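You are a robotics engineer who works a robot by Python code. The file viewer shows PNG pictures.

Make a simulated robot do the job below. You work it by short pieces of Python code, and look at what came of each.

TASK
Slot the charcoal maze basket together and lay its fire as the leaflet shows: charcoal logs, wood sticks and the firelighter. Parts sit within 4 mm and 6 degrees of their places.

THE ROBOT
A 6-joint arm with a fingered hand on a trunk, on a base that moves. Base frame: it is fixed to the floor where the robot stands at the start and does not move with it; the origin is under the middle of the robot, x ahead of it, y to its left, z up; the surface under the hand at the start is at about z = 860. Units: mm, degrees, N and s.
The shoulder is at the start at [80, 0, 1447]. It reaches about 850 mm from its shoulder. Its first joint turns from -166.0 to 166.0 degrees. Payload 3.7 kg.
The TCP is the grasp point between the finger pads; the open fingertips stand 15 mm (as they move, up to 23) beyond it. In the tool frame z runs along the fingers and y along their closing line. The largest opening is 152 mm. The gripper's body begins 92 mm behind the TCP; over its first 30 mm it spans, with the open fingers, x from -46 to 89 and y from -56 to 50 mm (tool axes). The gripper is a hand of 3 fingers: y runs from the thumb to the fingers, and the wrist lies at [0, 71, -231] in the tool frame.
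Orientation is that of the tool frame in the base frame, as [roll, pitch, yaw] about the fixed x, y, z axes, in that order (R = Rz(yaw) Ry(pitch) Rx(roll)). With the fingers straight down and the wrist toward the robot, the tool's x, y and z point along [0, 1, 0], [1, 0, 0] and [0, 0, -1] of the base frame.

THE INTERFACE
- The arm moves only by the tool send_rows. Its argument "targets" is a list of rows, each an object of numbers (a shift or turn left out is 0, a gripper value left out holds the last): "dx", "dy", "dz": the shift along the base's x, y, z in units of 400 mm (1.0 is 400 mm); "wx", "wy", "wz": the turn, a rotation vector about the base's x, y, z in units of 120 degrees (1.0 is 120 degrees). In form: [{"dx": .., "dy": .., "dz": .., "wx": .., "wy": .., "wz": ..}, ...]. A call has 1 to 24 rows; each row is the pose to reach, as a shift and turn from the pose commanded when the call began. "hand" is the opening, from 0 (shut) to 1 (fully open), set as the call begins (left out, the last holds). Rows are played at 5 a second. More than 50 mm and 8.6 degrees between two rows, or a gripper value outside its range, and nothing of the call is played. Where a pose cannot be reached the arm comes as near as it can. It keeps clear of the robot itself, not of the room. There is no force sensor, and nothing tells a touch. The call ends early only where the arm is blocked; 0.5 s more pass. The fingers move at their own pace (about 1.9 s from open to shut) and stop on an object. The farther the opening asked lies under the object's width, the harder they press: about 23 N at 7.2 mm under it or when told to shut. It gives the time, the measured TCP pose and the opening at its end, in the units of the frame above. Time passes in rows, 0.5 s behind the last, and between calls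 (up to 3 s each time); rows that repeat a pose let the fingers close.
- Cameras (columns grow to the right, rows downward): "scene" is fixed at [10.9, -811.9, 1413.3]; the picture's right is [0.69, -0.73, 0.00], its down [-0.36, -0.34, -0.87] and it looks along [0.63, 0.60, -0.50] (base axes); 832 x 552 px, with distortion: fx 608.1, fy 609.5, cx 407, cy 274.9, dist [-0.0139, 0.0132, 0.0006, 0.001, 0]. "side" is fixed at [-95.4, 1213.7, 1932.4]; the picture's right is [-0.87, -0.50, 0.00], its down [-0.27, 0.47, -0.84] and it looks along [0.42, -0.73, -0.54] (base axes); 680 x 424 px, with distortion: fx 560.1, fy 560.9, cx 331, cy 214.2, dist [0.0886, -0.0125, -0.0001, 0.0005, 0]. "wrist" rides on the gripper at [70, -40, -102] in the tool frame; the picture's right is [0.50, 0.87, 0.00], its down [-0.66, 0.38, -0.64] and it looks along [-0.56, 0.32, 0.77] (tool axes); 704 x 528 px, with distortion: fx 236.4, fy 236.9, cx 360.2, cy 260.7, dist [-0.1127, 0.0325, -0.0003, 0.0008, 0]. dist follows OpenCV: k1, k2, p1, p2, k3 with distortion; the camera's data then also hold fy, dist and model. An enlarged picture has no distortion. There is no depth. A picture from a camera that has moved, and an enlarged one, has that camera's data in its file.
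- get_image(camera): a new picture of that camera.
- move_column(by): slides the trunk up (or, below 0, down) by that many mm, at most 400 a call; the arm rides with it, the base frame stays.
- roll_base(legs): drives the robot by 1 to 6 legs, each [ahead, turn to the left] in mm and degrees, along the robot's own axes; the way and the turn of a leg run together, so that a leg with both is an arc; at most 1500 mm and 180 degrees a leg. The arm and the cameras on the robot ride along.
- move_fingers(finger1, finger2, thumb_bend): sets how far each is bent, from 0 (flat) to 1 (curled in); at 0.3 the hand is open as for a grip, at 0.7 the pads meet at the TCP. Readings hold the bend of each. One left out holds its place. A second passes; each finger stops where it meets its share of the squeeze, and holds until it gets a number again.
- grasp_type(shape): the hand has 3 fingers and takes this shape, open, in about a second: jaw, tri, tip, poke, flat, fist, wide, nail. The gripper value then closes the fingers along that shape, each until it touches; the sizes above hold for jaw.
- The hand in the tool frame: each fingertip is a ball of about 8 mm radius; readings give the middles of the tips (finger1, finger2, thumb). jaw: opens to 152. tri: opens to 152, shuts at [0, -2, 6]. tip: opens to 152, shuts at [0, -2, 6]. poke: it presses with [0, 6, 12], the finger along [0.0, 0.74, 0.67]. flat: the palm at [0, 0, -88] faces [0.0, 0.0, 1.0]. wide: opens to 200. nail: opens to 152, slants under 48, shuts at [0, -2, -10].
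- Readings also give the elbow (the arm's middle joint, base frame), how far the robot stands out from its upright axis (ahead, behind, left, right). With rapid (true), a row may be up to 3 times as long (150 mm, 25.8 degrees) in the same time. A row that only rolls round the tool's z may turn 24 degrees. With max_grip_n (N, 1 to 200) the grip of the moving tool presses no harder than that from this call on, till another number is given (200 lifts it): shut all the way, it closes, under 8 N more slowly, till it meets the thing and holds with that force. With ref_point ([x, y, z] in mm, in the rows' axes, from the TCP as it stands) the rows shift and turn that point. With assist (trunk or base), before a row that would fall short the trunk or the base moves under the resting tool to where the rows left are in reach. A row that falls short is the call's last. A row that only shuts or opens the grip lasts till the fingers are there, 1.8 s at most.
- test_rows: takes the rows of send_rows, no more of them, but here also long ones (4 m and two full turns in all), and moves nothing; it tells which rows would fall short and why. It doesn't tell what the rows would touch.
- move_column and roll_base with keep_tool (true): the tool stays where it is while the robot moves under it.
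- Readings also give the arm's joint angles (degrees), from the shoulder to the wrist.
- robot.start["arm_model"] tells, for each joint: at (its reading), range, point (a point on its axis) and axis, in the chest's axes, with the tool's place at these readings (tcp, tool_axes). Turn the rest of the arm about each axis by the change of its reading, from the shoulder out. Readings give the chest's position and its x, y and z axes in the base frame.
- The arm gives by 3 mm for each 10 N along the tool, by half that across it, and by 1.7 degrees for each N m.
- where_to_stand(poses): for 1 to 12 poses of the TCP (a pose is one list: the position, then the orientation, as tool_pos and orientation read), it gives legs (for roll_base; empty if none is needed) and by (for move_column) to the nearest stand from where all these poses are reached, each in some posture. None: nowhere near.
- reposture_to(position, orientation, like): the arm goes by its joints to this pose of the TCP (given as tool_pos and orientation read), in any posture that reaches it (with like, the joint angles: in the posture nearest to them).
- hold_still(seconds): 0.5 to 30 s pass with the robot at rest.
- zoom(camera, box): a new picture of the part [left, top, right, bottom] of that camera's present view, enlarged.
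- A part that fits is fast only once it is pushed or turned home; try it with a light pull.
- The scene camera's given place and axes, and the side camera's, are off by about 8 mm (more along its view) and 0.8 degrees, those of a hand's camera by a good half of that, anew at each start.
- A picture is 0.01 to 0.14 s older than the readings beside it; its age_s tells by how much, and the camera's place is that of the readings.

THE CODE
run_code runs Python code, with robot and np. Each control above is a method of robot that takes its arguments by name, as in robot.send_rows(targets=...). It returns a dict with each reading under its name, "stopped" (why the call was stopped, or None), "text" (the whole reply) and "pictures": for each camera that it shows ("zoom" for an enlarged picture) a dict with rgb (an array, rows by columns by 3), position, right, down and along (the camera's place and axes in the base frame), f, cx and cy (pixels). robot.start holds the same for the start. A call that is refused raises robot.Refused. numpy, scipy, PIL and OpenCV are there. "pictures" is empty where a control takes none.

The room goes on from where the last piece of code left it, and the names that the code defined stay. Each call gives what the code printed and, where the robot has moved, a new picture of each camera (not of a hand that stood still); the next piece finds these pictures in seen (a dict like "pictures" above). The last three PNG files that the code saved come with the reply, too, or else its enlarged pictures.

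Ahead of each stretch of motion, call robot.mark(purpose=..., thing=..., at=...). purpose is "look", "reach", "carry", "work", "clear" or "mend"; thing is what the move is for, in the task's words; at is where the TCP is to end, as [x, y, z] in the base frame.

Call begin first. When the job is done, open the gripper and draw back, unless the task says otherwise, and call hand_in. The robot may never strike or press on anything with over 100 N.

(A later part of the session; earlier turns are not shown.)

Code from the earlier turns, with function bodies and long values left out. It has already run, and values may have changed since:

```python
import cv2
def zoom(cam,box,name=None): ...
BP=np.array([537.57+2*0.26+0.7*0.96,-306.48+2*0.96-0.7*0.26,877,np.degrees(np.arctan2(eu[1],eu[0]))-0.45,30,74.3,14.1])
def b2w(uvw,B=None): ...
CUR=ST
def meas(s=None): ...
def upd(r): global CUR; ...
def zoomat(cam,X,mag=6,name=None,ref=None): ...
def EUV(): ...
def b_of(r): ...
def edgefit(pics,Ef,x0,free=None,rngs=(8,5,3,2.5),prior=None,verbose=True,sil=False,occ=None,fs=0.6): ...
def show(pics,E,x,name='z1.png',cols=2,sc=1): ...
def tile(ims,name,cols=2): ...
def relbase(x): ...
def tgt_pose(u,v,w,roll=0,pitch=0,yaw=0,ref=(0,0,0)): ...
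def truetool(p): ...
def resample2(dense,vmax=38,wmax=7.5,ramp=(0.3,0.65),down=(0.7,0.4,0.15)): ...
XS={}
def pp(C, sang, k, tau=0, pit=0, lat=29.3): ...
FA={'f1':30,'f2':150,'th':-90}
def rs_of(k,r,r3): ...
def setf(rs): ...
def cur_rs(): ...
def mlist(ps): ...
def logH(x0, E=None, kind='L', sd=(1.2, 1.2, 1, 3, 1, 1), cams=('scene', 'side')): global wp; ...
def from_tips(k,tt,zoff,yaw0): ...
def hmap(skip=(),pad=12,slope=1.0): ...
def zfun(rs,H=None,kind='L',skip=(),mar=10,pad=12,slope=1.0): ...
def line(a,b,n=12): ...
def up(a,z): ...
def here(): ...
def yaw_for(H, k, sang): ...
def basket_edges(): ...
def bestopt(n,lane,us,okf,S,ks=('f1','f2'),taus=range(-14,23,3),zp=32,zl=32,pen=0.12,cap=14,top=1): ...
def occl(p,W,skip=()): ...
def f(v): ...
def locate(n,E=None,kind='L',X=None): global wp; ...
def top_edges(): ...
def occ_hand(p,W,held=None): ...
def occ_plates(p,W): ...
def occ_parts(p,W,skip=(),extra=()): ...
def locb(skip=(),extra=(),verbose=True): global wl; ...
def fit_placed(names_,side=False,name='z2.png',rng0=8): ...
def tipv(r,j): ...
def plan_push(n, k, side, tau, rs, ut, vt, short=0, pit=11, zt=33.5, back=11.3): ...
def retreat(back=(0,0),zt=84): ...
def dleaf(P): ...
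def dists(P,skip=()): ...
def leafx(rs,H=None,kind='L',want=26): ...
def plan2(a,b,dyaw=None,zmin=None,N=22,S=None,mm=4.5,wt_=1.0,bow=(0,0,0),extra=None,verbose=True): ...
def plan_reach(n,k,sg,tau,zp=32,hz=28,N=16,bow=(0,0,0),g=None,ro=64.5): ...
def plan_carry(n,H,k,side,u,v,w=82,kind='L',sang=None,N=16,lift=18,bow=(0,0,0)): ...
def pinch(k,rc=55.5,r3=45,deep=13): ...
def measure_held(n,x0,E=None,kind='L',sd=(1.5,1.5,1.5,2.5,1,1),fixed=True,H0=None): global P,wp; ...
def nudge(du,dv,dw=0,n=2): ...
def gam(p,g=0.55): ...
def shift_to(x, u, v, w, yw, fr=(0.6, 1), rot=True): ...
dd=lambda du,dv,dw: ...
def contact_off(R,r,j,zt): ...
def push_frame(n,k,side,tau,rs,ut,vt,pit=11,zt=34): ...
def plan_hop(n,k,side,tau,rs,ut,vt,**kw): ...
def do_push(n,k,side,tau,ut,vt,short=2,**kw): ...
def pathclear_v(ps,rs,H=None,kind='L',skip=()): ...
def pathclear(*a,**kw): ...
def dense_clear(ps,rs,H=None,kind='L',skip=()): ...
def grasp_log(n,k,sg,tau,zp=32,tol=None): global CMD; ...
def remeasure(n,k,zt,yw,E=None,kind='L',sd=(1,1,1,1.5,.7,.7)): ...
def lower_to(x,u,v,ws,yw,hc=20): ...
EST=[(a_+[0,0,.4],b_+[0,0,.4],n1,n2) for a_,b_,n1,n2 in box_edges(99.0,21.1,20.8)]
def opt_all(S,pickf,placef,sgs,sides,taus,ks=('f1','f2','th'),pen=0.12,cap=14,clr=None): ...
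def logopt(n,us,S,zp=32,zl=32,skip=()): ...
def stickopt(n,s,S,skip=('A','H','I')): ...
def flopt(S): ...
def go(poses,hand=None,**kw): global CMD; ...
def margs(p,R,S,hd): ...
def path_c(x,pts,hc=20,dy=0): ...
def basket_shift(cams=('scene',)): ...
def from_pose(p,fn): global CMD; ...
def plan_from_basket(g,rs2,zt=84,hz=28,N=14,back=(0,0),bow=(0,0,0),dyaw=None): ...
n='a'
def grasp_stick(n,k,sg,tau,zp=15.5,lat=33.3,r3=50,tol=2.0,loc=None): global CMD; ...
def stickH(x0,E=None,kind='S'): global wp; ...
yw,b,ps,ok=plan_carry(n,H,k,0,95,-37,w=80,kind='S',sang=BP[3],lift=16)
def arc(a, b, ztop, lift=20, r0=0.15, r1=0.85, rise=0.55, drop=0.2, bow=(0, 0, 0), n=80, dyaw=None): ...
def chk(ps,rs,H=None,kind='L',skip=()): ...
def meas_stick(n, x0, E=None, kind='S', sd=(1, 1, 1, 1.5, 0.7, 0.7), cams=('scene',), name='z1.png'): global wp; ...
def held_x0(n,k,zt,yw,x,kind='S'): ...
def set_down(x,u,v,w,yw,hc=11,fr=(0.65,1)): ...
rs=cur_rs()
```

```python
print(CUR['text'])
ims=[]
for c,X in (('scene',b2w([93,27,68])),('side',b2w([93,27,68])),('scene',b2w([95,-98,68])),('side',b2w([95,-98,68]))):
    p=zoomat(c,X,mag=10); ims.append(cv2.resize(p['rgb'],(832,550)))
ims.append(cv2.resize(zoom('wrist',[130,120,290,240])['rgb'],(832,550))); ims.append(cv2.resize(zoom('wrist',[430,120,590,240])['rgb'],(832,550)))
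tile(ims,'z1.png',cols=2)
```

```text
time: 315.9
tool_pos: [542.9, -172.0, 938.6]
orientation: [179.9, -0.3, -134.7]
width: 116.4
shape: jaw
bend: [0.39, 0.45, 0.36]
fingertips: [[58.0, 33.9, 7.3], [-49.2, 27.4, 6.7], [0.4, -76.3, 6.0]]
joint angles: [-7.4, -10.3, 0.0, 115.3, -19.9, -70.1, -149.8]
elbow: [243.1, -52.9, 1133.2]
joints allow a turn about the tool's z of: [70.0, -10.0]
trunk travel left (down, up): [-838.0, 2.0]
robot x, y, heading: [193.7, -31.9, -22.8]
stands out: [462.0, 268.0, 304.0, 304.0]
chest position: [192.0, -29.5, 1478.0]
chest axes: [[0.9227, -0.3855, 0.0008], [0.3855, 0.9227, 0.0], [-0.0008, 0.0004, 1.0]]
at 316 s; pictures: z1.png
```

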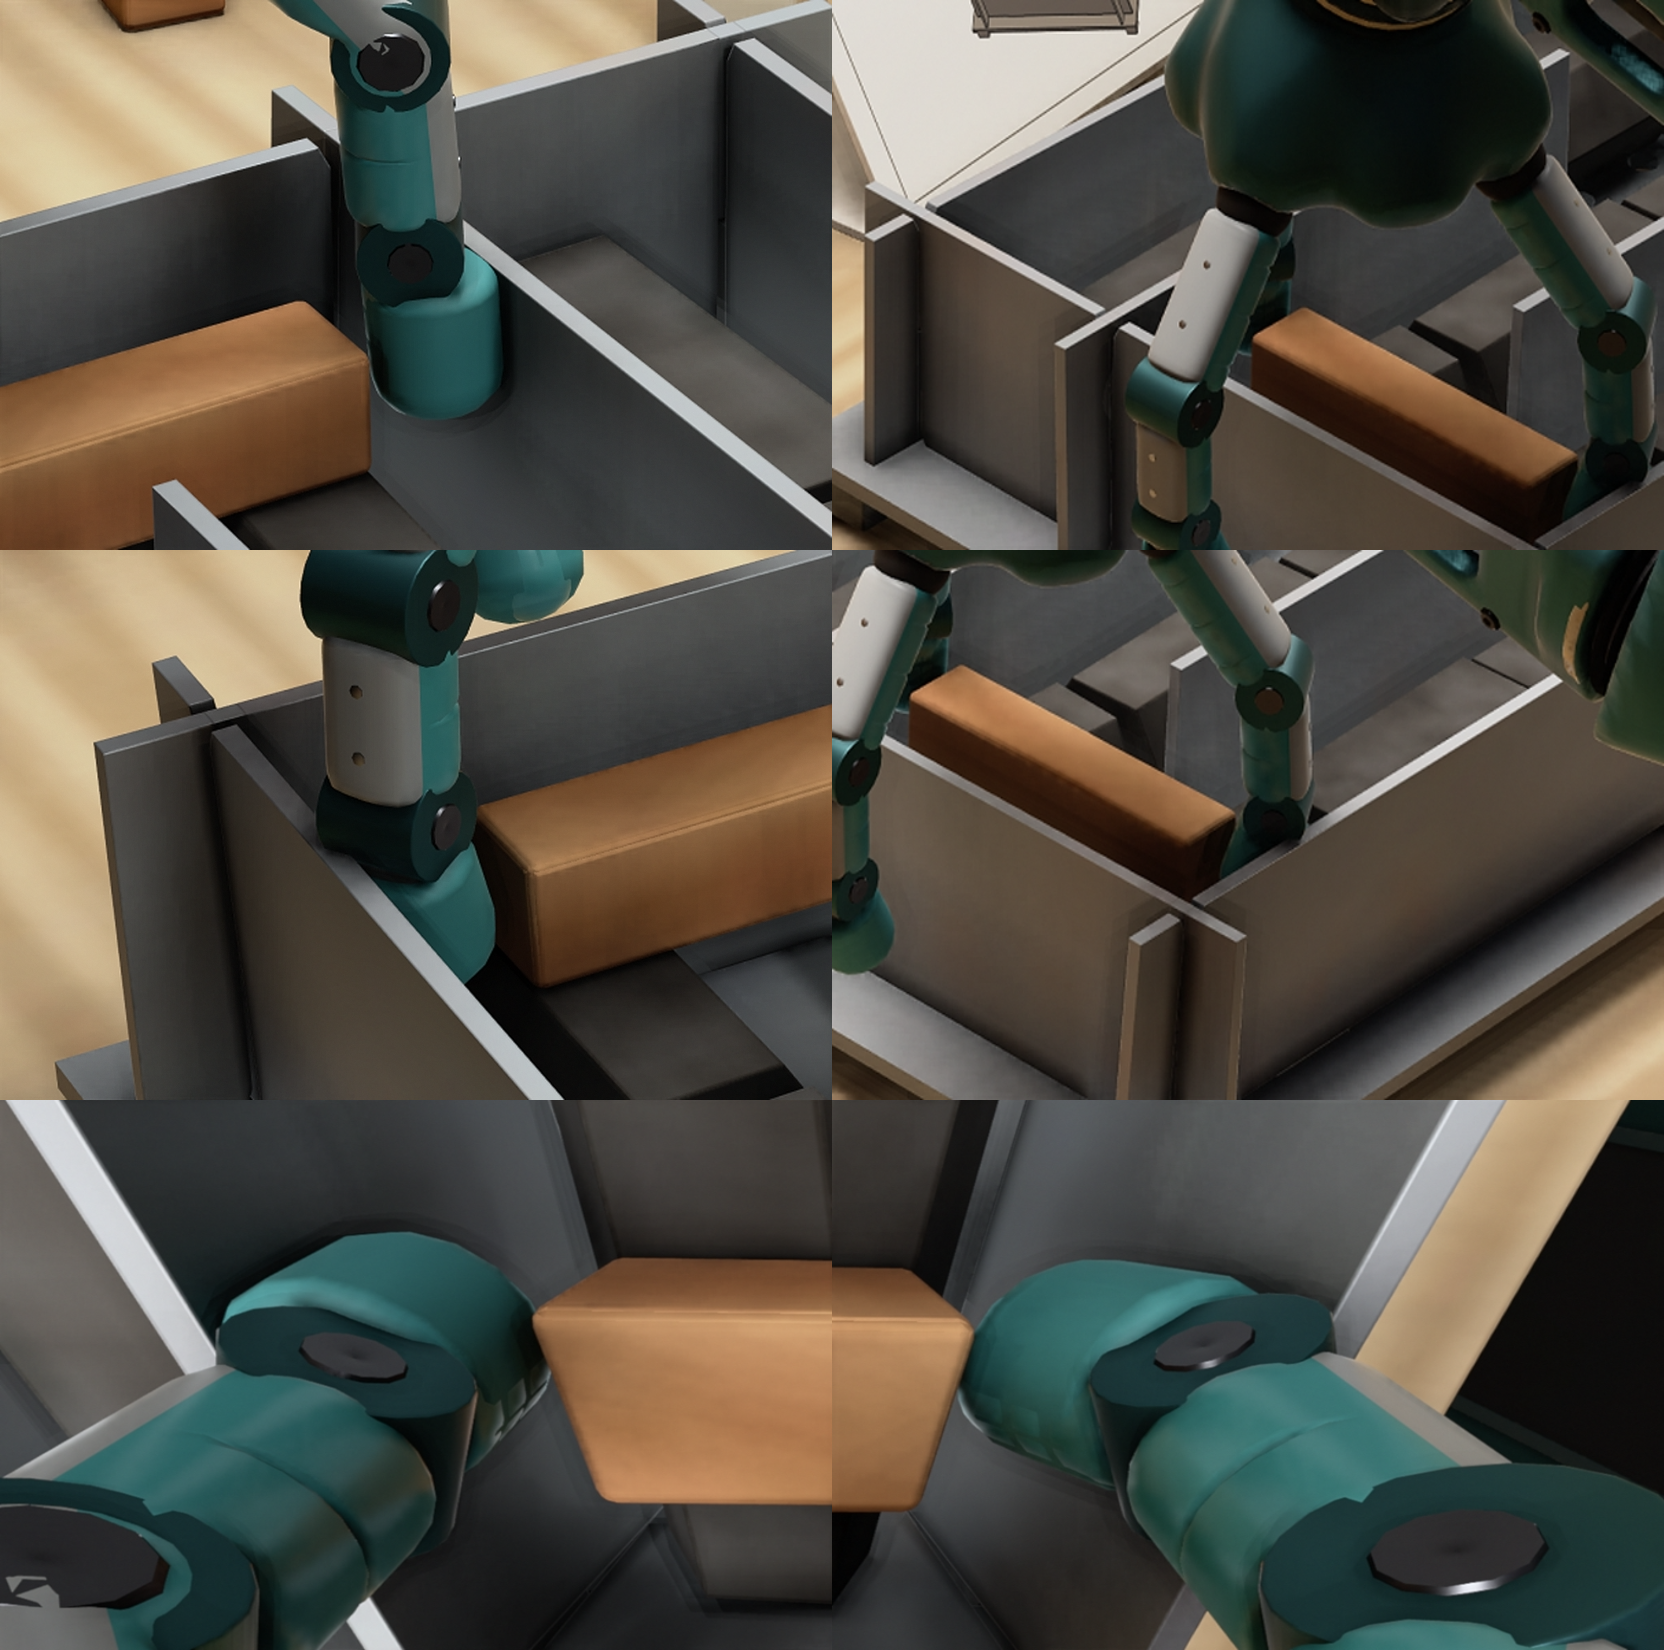

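```python
r=upd(robot.move_fingers(thumb_bend=0.41)); print(r['text'])
```

```text
time: 316.8
tool_pos: [545.2, -172.3, 939.3]
orientation: [179.9, -0.2, -134.6]
width: 102.9
shape: fingers
bend: [0.36, 0.45, 0.4]
fingertips: [[62.1, 36.0, 5.8], [-49.2, 27.4, 6.7], [0.8, -64.7, 6.1]]
joint angles: [-7.3, -10.1, 0.0, 115.1, -19.7, -70.0, -149.9]
elbow: [244.0, -54.7, 1134.8]
trunk travel left (down, up): [-838.0, 2.0]
robot x, y, heading: [193.8, -31.9, -22.8]
stands out: [463.0, 268.0, 304.0, 304.0]
chest position: [193.0, -28.7, 1477.3]
chest axes: [[0.9227, -0.3855, -0.0002], [0.3855, 0.9227, -0.0001], [0.0002, 0.0, 1.0]]
at 317 s; pictures: scene, wrist, side
```

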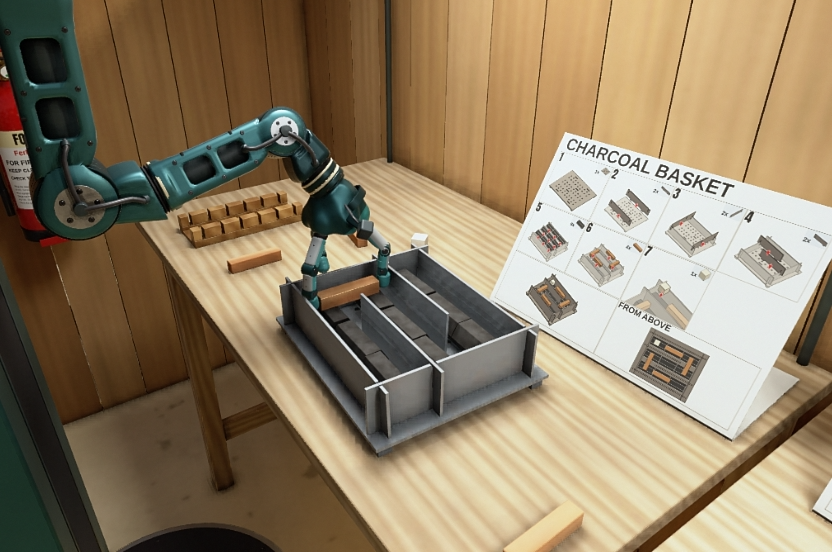

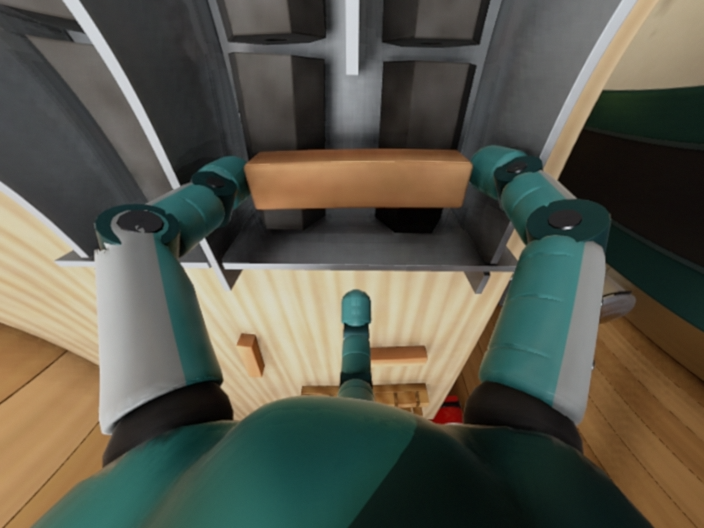

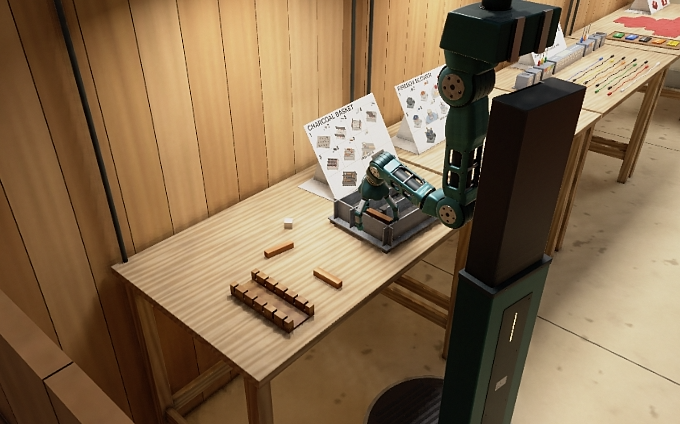

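```python
x,_=meas_stick(n,tgt_pose(95.5,-40,40,yaw=yw)); print(cur_rs())
def fit_scene(n,x0,E=None,cams=('scene','side'),free=[0,1,5],name='z2.png'):
    E=E or EST; oc=lambda p,W:occ_hand(p,W)|occ_plates(p,W)|occ_parts(p,W,(n,)); Pq=[zoomat(c,x0[:3]+[0,0,12]) for c in cams]
    x=edgefit(Pq,lambda y:E,x0,free=free,rngs=(9,6,4,2.5),occ=oc); print('fixed cams',relbase(x)); show(Pq,E,x,name); return x
xs=fit_scene(n,tgt_pose(*relbase(x)[:2],40,yaw=yw))
```

```text
fit [ 535.23 -202.48  920.34   -1.28    1.08  165.26] sd [0.08 0.04 0.09 0.11 0.18 0.07] [('wr', 172, 123, 0.27), ('sc', 144, 53, 0.92)]
rel [ 96.02 -37.69  40.25  -1.28   1.08  91.35] centre [ 95.77 -37.89  51.25] dc [-1.8  1.3  1.2  0.1  0.4 -0.1] true-CMD [3.8  0.67 0.44] tips in part [[59.0, 3.0, 13.5], [-3.5, -89.4, 8.3], [-58.8, -0.5, 10.1]] tips [[91.4, -96.8, 52.6], [185.3, -36.5, 50.6], [97.6, 20.9, 51.5]]
{'f1': 71.78028977372549, 'f2': 56.3151844532183, 'th': 64.70494571514608}
fit [ 533.46 -201.61  920.08    0.      0.    165.37] sd [0.09 0.06 0.12] [('sc', 146, 96, 0.19), ('si', 69, 21, 0.81)]
fixed cams [ 96.37 -39.63  40.     0.     0.    91.46]
at 317 s; pictures: z1.png, z2.png
```

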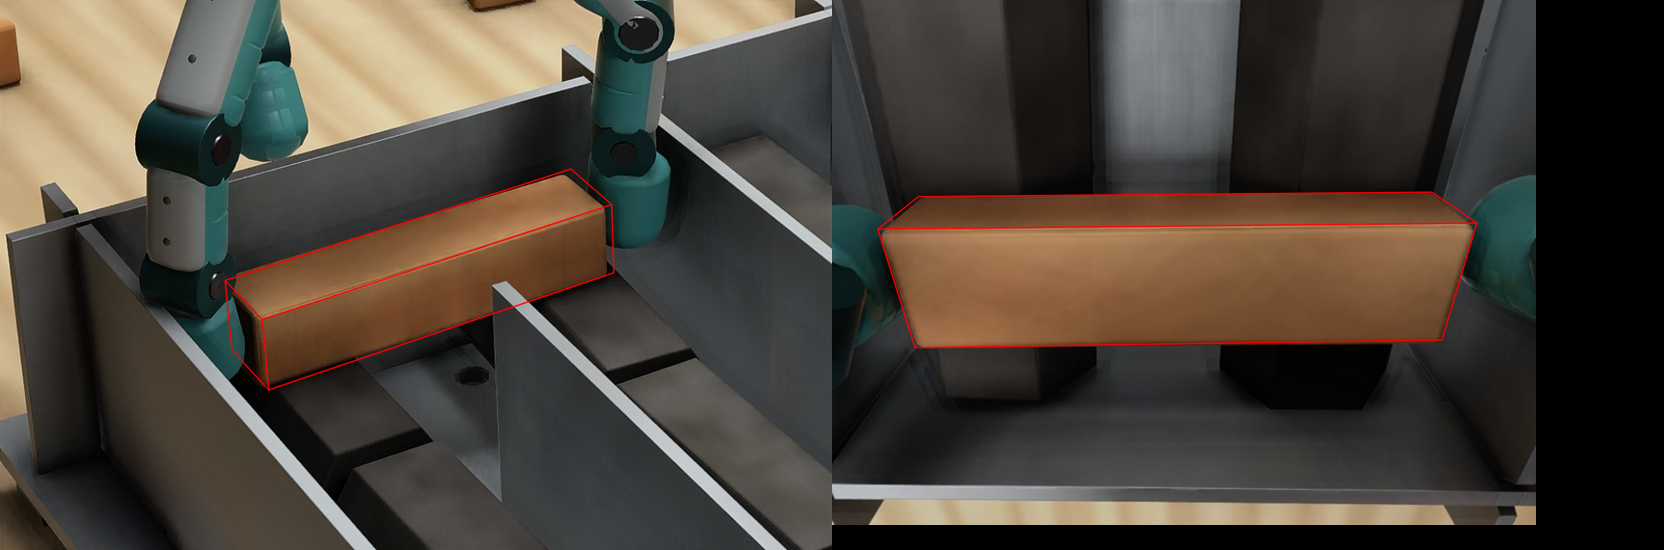

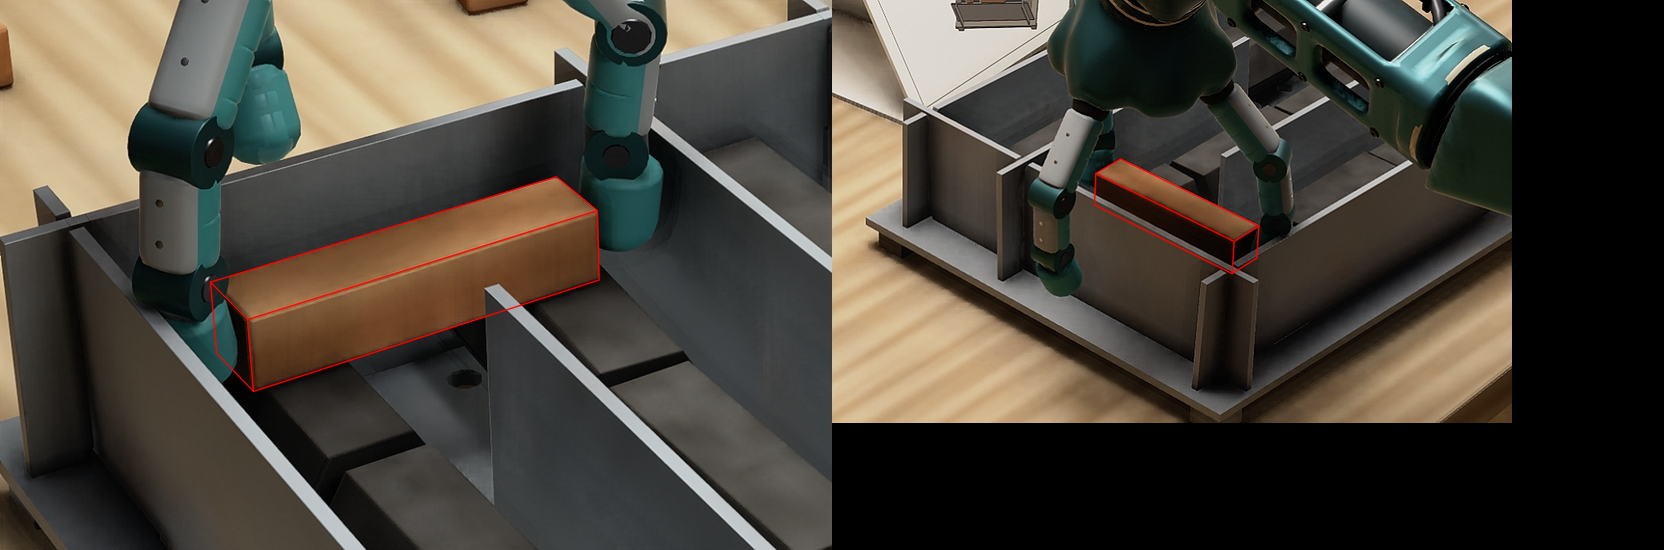

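```python
r=upd(robot.move_fingers(finger1=0.388)); print(r['text'])
x,_=meas_stick(n,tgt_pose(96,-38,40,yaw=yw)); print(cur_rs())
xs=fit_scene(n,tgt_pose(*relbase(x)[:2],40,yaw=yw))
```

```text
time: 317.9
tool_pos: [544.9, -172.2, 939.1]
orientation: [180.0, -0.1, -134.7]
width: 100.4
shape: fingers
bend: [0.37, 0.45, 0.41]
fingertips: [[60.9, 34.1, 5.7], [-49.2, 27.4, 6.7], [0.1, -62.5, 6.6]]
joint angles: [-7.3, -10.1, 0.0, 115.1, -19.7, -69.9, -149.8]
elbow: [244.0, -54.7, 1134.8]
trunk travel left (down, up): [-838.0, 2.0]
robot x, y, heading: [193.7, -31.9, -22.8]
stands out: [463.0, 268.0, 304.0, 304.0]
chest position: [192.9, -28.7, 1477.3]
chest axes: [[0.9227, -0.3856, -0.0001], [0.3856, 0.9227, -0.0001], [0.0001, 0.0, 1.0]]
fit [ 531.99 -199.51  919.53   -1.94    0.04  165.88] sd [0.1  0.04 0.07 0.11 0.16 0.07] [('wr', 173, 151, 0.24), ('sc', 144, 52, 0.53)]
rel [ 97.97 -41.63  39.45  -1.94   0.04  91.97] centre [ 97.6  -41.62  50.44] dc [ 2.1 -0.7  2.8 -0.2 -0.3  0. ] true-CMD [ 2.19  3.   -1.83] tips in part [[55.6, 1.8, 10.2], [-6.6, -89.3, 6.4], [-58.6, -1.0, 9.5]] tips [[93.9, -97.1, 49.5], [187.1, -38.1, 48.8], [100.6, 16.9, 49.0]]
{'f1': 69.79699133916877, 'f2': 56.3151844532183, 'th': 62.5000799999488}
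fit [ 532.42 -200.82  920.08    0.      0.    166.07] sd [0.1  0.06 0.12] [('sc', 146, 101, 0.21), ('si', 69, 21, 0.9)]
fixed cams [ 96.83 -40.84  40.     0.     0.    92.16]
at 318 s; pictures: scene, wrist, side, z1.png, z2.png
```

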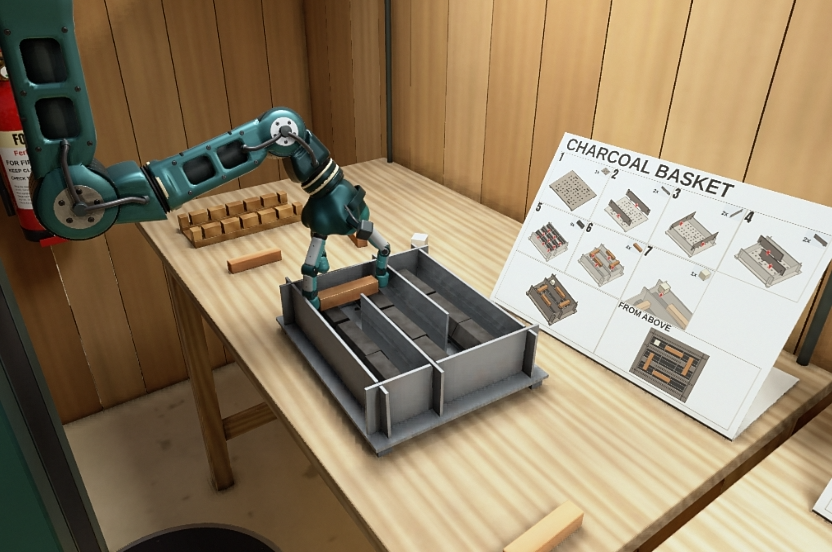

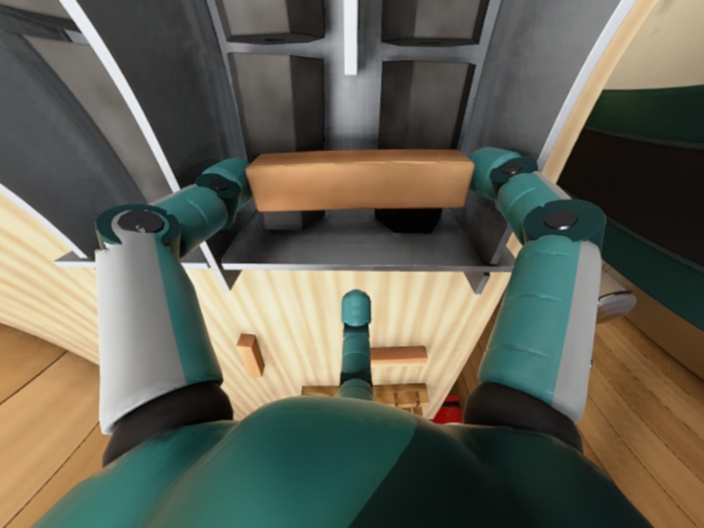

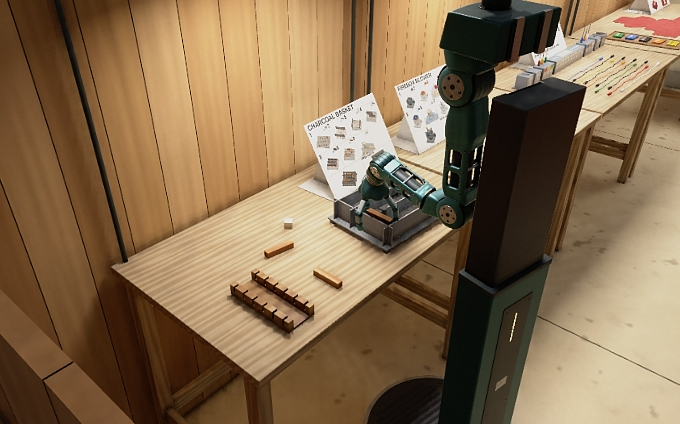

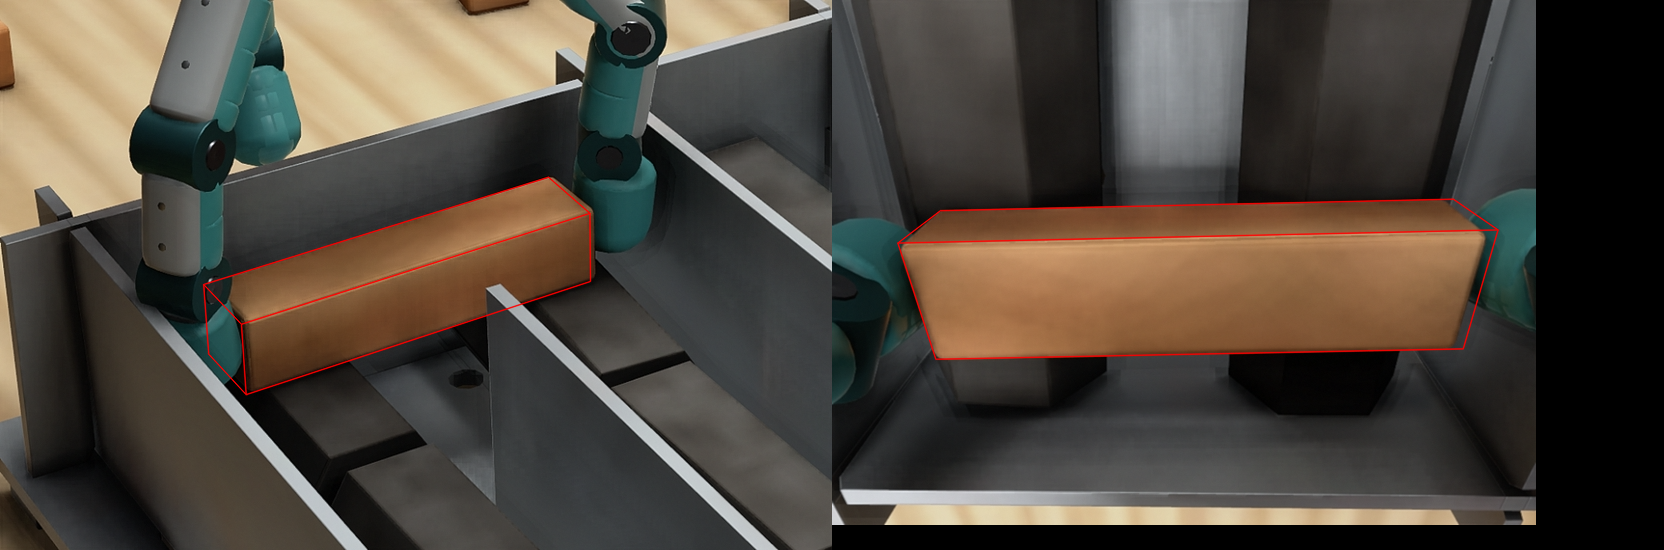

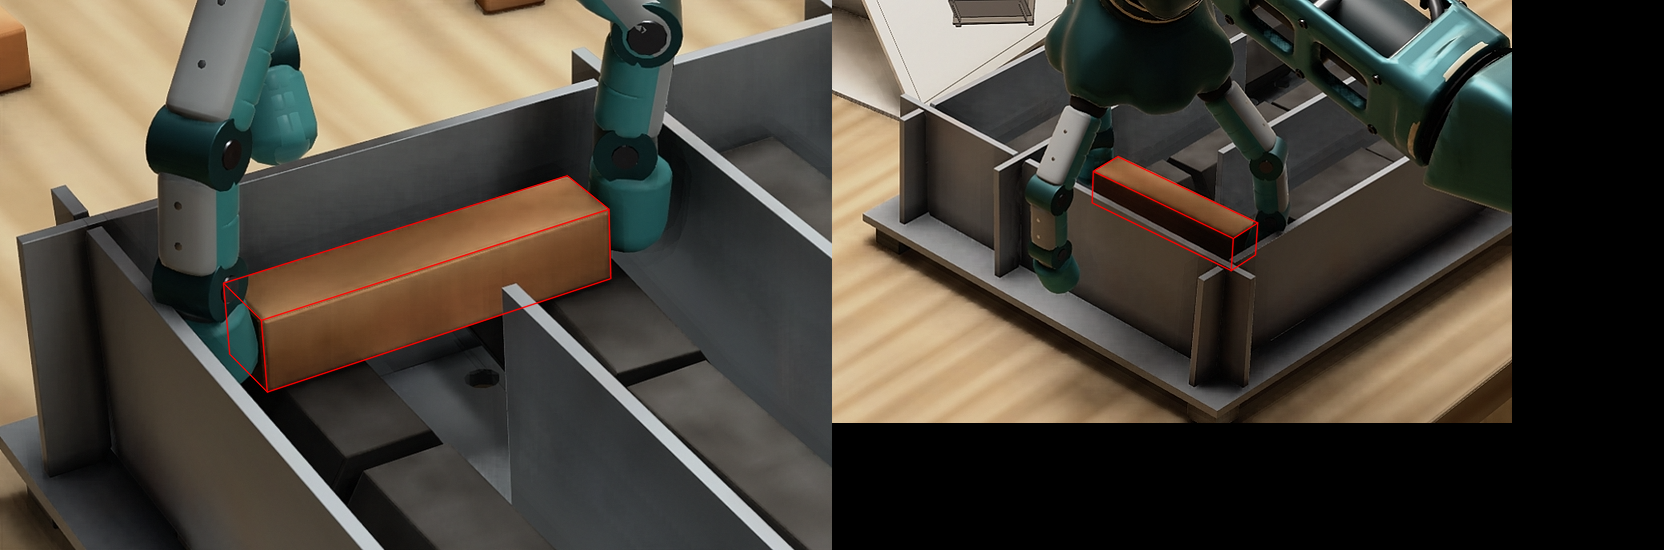

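```python
nudge(-1.3,3.5,4.5,n=2)
x,_=meas_stick(n,tgt_pose(96,-38,41,yaw=yw+1.5),sd=(1.5,1.5,2,1.5,.7,.7)); print(cur_rs())
xs=fit_scene(n,x,free=[0,1,2,5])
```

```text
t 318.7 stopped None pos [ 549.3 -175.2  943.2] err [ 3.78 -0.99  1.32] rot err [-0.19  0.2   0.35] w 98.2 tips [[59.1, 33.7, 6.7], [-49.2, 27.4, 6.7], [0.1, -62.5, 7.2]] q [-7.0, -9.3, 0.0, 115.3, -19.4, -70.8, -150.4] chest [192.9, -28.7, 1477.3]
fit [ 534.88 -204.19  922.93    0.88    0.38  165.91] sd [0.08 0.04 0.08 0.12 0.13 0.06] [('wr', 173, 112, 0.33), ('sc', 146, 69, 0.72)]
rel [ 94.28 -37.55  42.85   0.88   0.38  92.  ] centre [ 94.44 -37.63  53.85] dc [ 3.4 -0.3 -0.3  0.2 -0.2  0. ] true-CMD [1.37 0.84 0.25] tips in part [[54.9, 1.0, 12.9], [-5.9, -88.9, 13.5], [-57.9, -0.5, 11.9]] tips [[91.6, -92.5, 55.4], [183.5, -34.9, 55.0], [97.0, 20.2, 55.2]]
{'f1': 68.03308018897866, 'f2': 56.3151844532183, 'th': 62.5000799999488}
fit [ 535.94 -203.76  922.      0.88    0.38  165.95] sd [0.13 0.11 0.08 0.14] [('sc', 146, 76, 0.41), ('si', 69, 31, 0.34)]
fixed cams [ 94.99 -36.66  41.91   0.88   0.38  92.04]
at 319 s; pictures: scene, wrist, side, z1.png, z2.png
```

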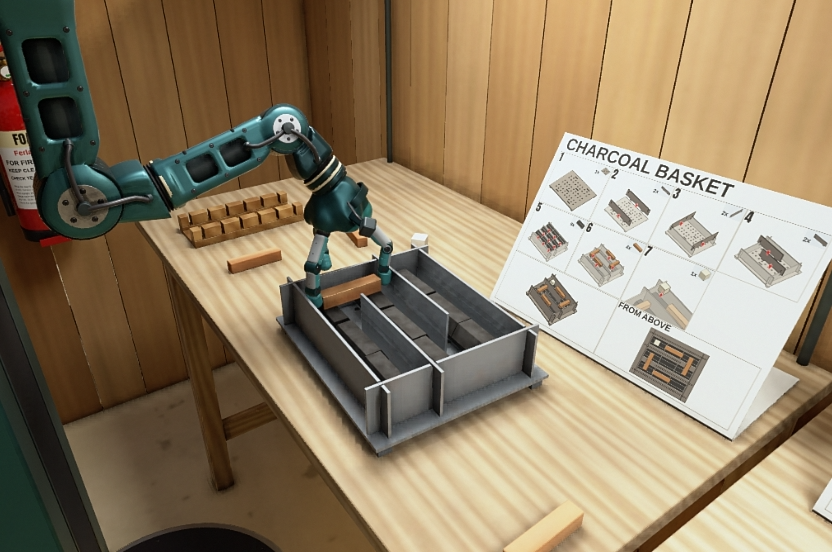

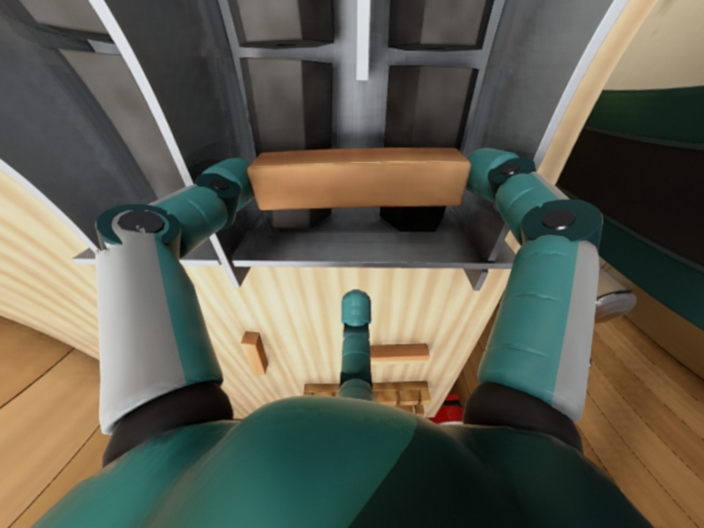

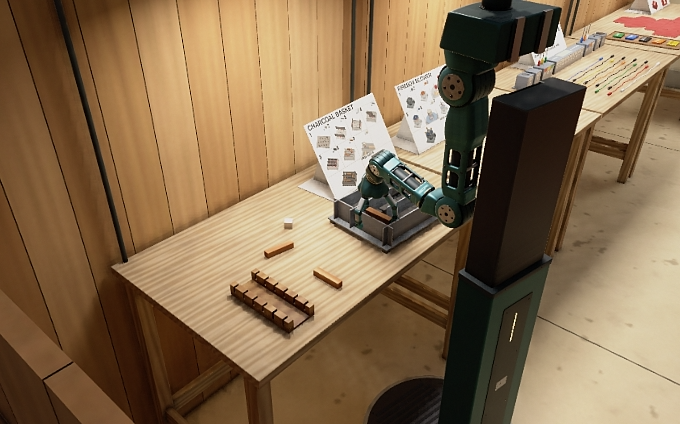

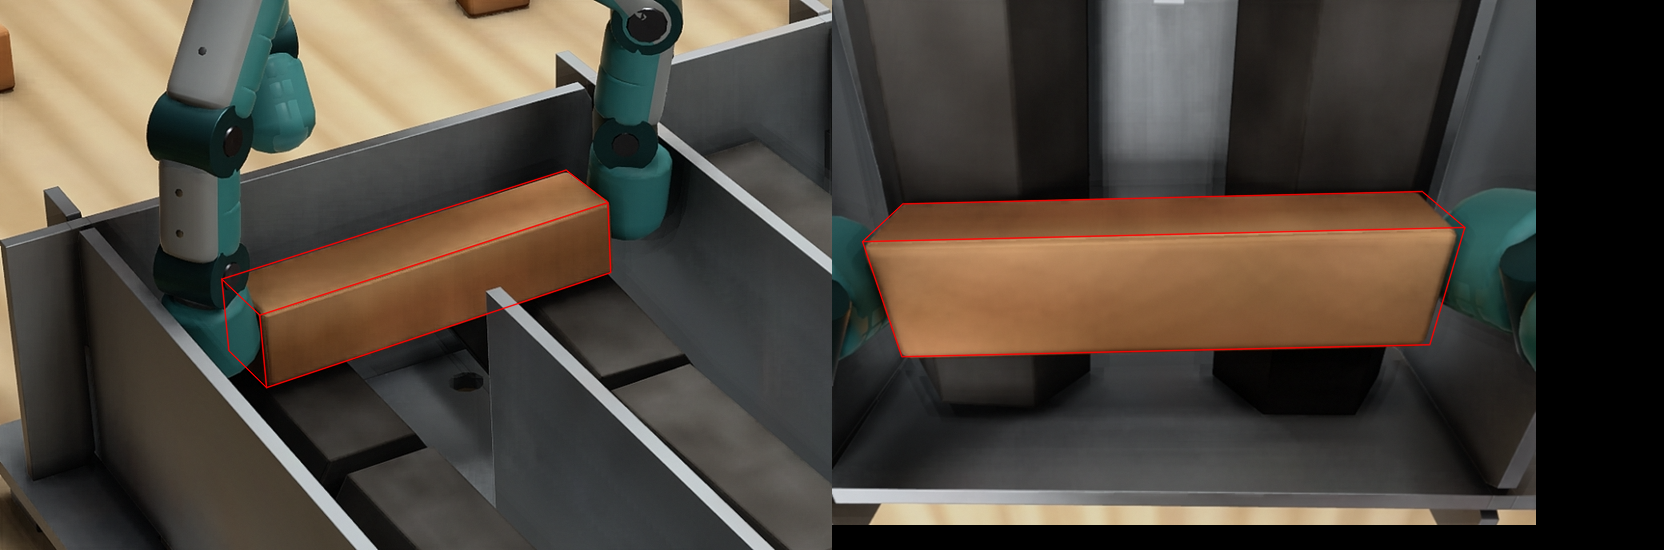

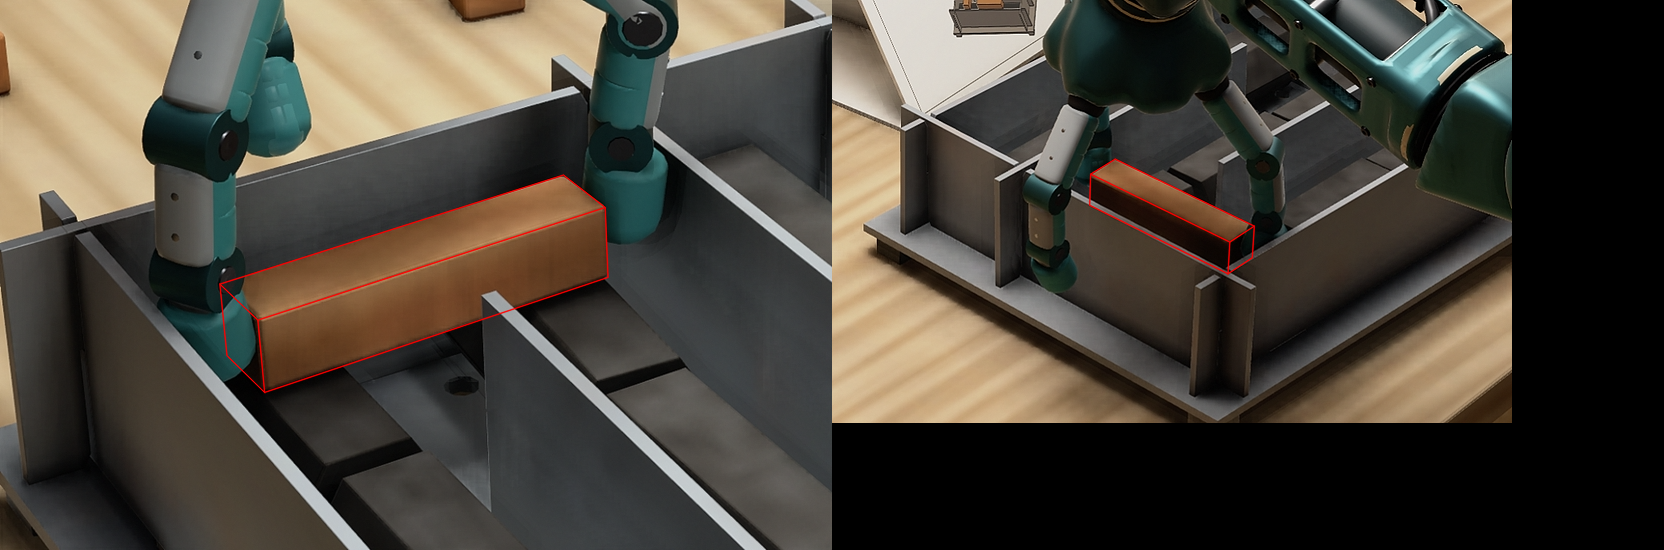

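```python
robot.mark(purpose='clear',thing='wood stick',at=[float(v) for v in here()[0]])
r=upd(robot.move_fingers(finger1=0.371)); print(r['bend'],r['fingertips'],r['tool_pos'])
xs=fit_scene(n,tgt_pose(95,-37,40,yaw=yw+2),free=[0,1,2,5])
x,_=meas_stick(n,xs); print(cur_rs())
```

```text
[0.36, 0.45, 0.41] [[63.2, 36.0, 5.4], [-49.2, 27.4, 6.7], [-0.1, -62.8, 5.8]] [549.1, -175.1, 943.2]
fit [ 535.52 -203.86  920.31    0.      0.    166.26] sd [0.14 0.13 0.1  0.12] [('sc', 146, 97, 0.2), ('si', 69, 34, 0.34)]
fixed cams [ 94.77 -37.02  40.22   0.     0.    92.35]
fit [ 533.98 -203.33  920.45   -1.91   -0.24  166.01] sd [0.1  0.04 0.1  0.12 0.21 0.08] [('wr', 171, 109, 0.34), ('sc', 144, 54, 0.93)]
rel [ 94.86 -38.65  40.37  -1.91  -0.24  92.1 ] centre [ 94.49 -38.59  51.36] dc [ 5.2 -1.3  0.2 -0.4 -0.8 -0. ] true-CMD [ 1.    1.56 -0.09] tips in part [[58.8, 2.0, 14.9], [-6.9, -89.6, 11.9], [-58.5, -0.9, 16.3]] tips [[90.2, -97.3, 55.4], [184.2, -35.0, 55.2], [97.3, 19.9, 56.4]]
{'f1': 72.73403604915651, 'f2': 56.3151844532183, 'th': 62.80007961778392}
at 320 s; pictures: scene, wrist, side, z2.png, z1.png
```

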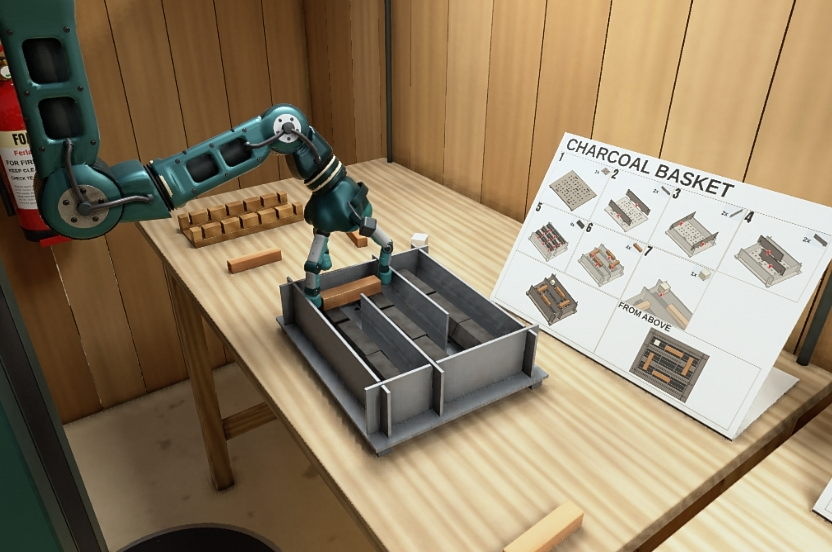

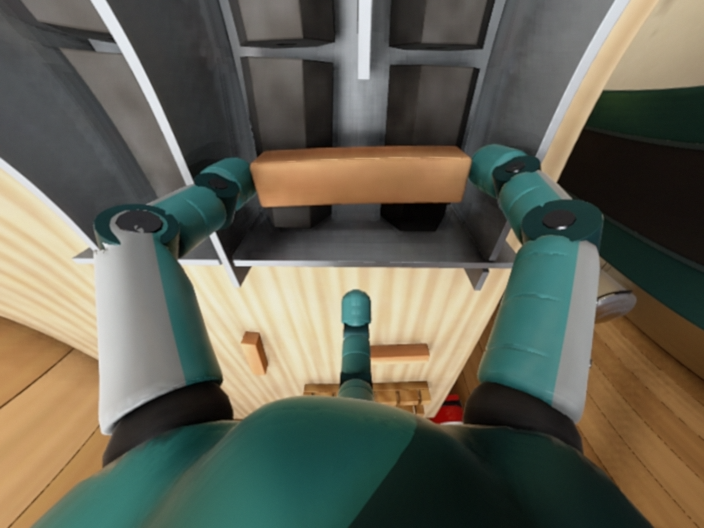

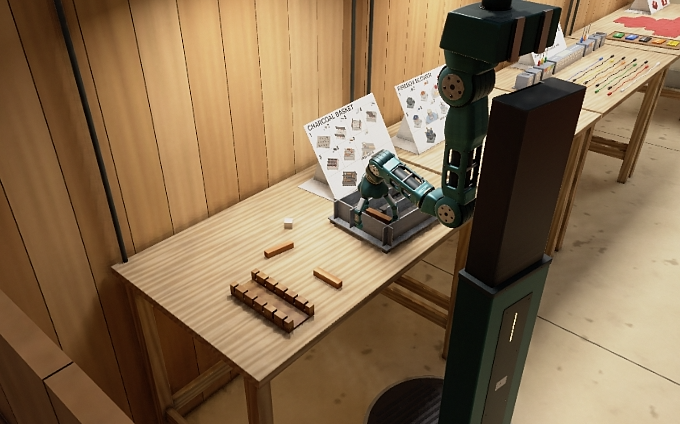

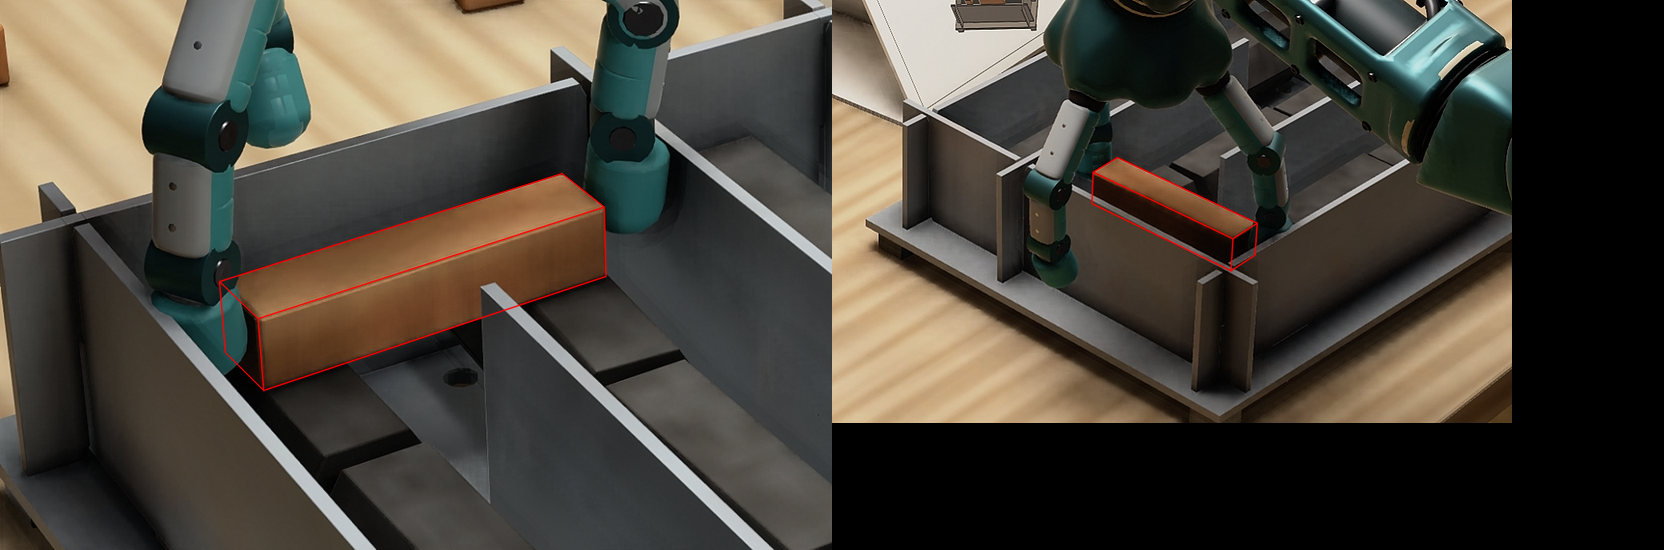

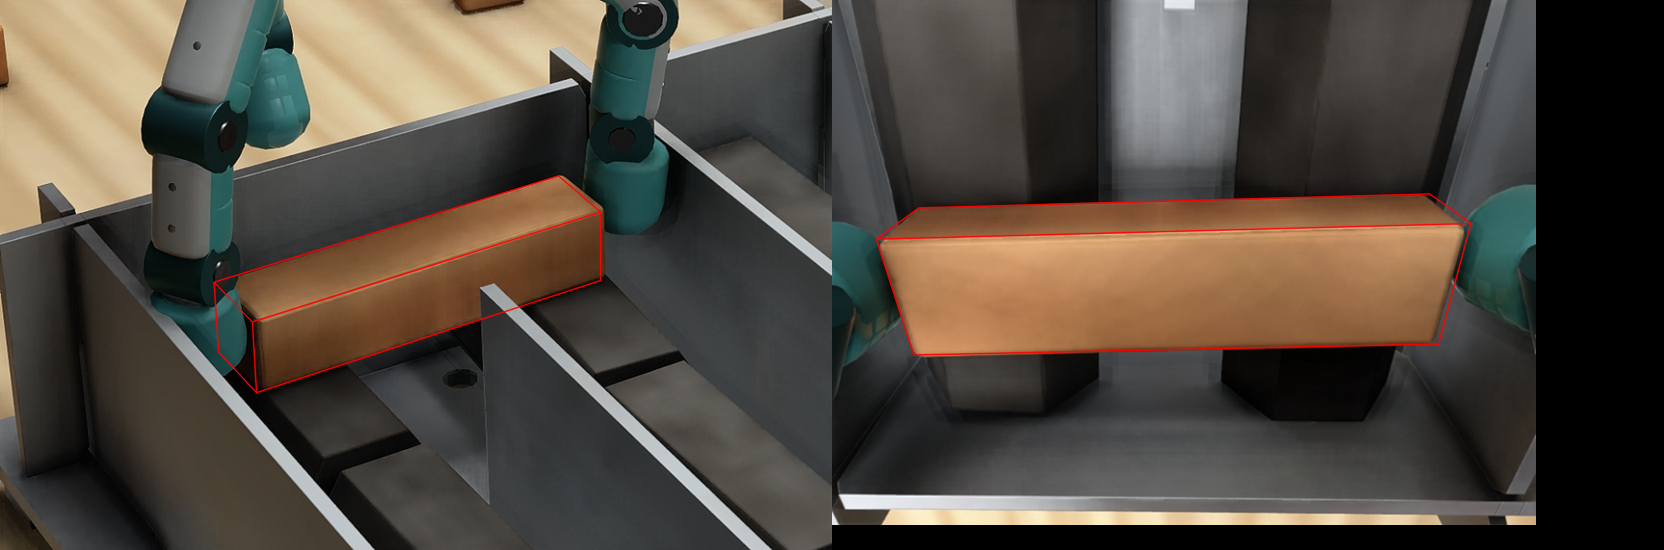

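```python
XS['a']=xs.copy(); XS['a'][2]=BP[2]+40
n='b'; k='f2'; sg=-90
for tau in (6,10,14,18,22):
    g=pp(XS[n][:3]+[0,0,16],XS[n][5]+sg,k,tau,lat=33.3); pl=[pp(b2w([0,-74.08,z]),BP[3]-90,k,tau,lat=33.3) for z in (56,96)]
    print(tau,mlist([g,up(g,30)]+pl),pathclear([g],rs_of(k,72,72),skip=(n,)),pathclear(pl[:1],rs_of(k,70,50),skip=(n,)))
for kk in FA:
  for sg_ in (90,-90):
    for sd in (90,-90):
      best=max((min(mlist([pp(XS[n][:3]+[0,0,16+z],XS[n][5]+sg_,kk,t,lat=33.3) for z in (0,30)]+[pp(b2w([0,-74.08,z]),BP[3]+sd,kk,t,lat=33.3) for z in (56,96)])),t) for t in range(0,23,2)); print(kk,sg_,sd,best)
```

```text
6 [30, 25, 8, 2] tabl:7 I:7
10 [31, 28, 11, 4] tabl:7 I:7
14 [29, 29, 14, 7] tabl:7 I:7
18 [27, 27, 17, 10] tabl:6 I:7
22 [25, 25, 18, 13] tabl:6 A:7
f1 90 90 (6, 22)
f1 90 -90 (-19, 22)
f1 -90 90 (-11, 22)
f1 -90 -90 (-19, 22)
f2 90 90 (-5, 0)
f2 90 -90 (-2, 0)
f2 -90 90 (-5, 0)
f2 -90 -90 (13, 22)
th 90 90 (-29, 0)
th 90 -90 (-7, 0)
th -90 90 (-29, 0)
th -90 -90 (24, 0)
at 320 s; pictures: none, as the robot has not moved
```

```python
tau=18; zp=16
CMD=list(meas()); tt=truetool(wl[0]); print(tt[0]-CMD[0])
g=pp(XS[n][:3]+[0,0,zp],XS[n][5]+sg,k,tau,lat=33.3); hov=up(g,34); a=here(); rs=cur_rs()
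D=arc(a,hov,a[0][2]+52,lift=32,drop=0.15,r0=0.1,r1=0.9); ps=resample2(D,ramp=(0.15,0.45,0.8)); ok=chk(ps,rs); print(ok, pathclear([g],rs_of(k,72,72)))
```

```text
[-2.58  2.46 -1.41]
13 [15, 15, 15, 16, 17, 18, 20, 22, 23, 24, 26, 26, 27]
D0:0 D0:1 D0:8 Ep:18 Snea:17 Snea:25 Snea:54 Snea:87 tabl:80 b:52 b:34 b:25 b:20
[[126, -32, 68], [126, -32, 85], [141, -35, 102], [176, -43, 105], [211, -51, 104], [246, -58, 102], [280, -66, 98], [315, -74, 92], [348, -81, 84], [381, -88, 72], [402, -93, 59], [413, -96, 50], [416, -96, 46]]
True b:4
at 320 s; pictures: none, as the robot has not moved
```

```python
CMD=[CMD[0]+np.array([-1.3,1.2,-0.7]),CMD[1]]; a=here()
D=arc(a,hov,a[0][2]+54,lift=36,drop=0.15,r0=0.1,r1=0.9); ps=resample2(D,ramp=(0.15,0.45,0.8)); ok=chk(ps,rs)
robot.mark(purpose='reach',thing='wood stick',at=[float(v) for v in g[0]])
go(ps)
xs=fit_scene('a',XS['a'],name='z1.png'); XS['a']=xs; xb=basket_shift()
x,tt=locate(n,E=EST,kind='S',X=XS[n])
```

```text
13 [14, 15, 15, 16, 17, 18, 20, 22, 23, 24, 26, 26, 27]
D0:1 a:2 Snea:9 Ep:20 Snea:19 Snea:25 Snea:53 Snea:86 tabl:81 b:52 b:34 b:25 b:20
[[127, -34, 68], [127, -34, 84], [139, -36, 104], [174, -44, 107], [209, -51, 106], [244, -59, 104], [279, -67, 99], [314, -74, 93], [348, -81, 84], [381, -89, 72], [402, -93, 60], [413, -96, 50], [416, -96, 46]]
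t 322.5 stopped None pos [564.1 122.5 925. ] err [-3.6   1.06 -1.08] rot err [ 0.04 -0.07 -0.4 ] w 100.9 tips [[60.8, 34.6, 6.0], [-49.2, 27.4, 6.7], [-0.1, -62.8, 5.8]] q [-57.1, -3.2, 0.0, 105.2, -27.3, -81.6, -97.9] chest [192.9, -28.5, 1477.3]
fit [ 535.07 -203.38  920.08    0.      0.    166.21] sd [0.07 0.05 0.11] [('sc', 146, 123, 0.16), ('si', 69, 15, 0.88)]
fixed cams [ 95.11 -37.59  40.     0.     0.    92.3 ]
fit [ 545.08 -305.72  950.08    0.      0.     -0.14] sd [0.05 0.07 0.02] [('sc', 571, 429, 0.4), ('sc', 605, 451, 0.51)]
basket shift uv [-0.45  0.39] yaw -0.14100122042683624
fit [563.01  91.61 859.43  -1.86  -0.02 167.54] sd [0.06 0.08 0.15 0.14 0.12 0.08] [('wr', 173, 125, 0.39)]
seen-known [ 1.83 -0.73 -0.66 -1.86 -0.02  0.19] true-CMD [-3.34  2.26 -1.15]
at 323 s; pictures: scene, wrist, side, z1.png, z2.png
```

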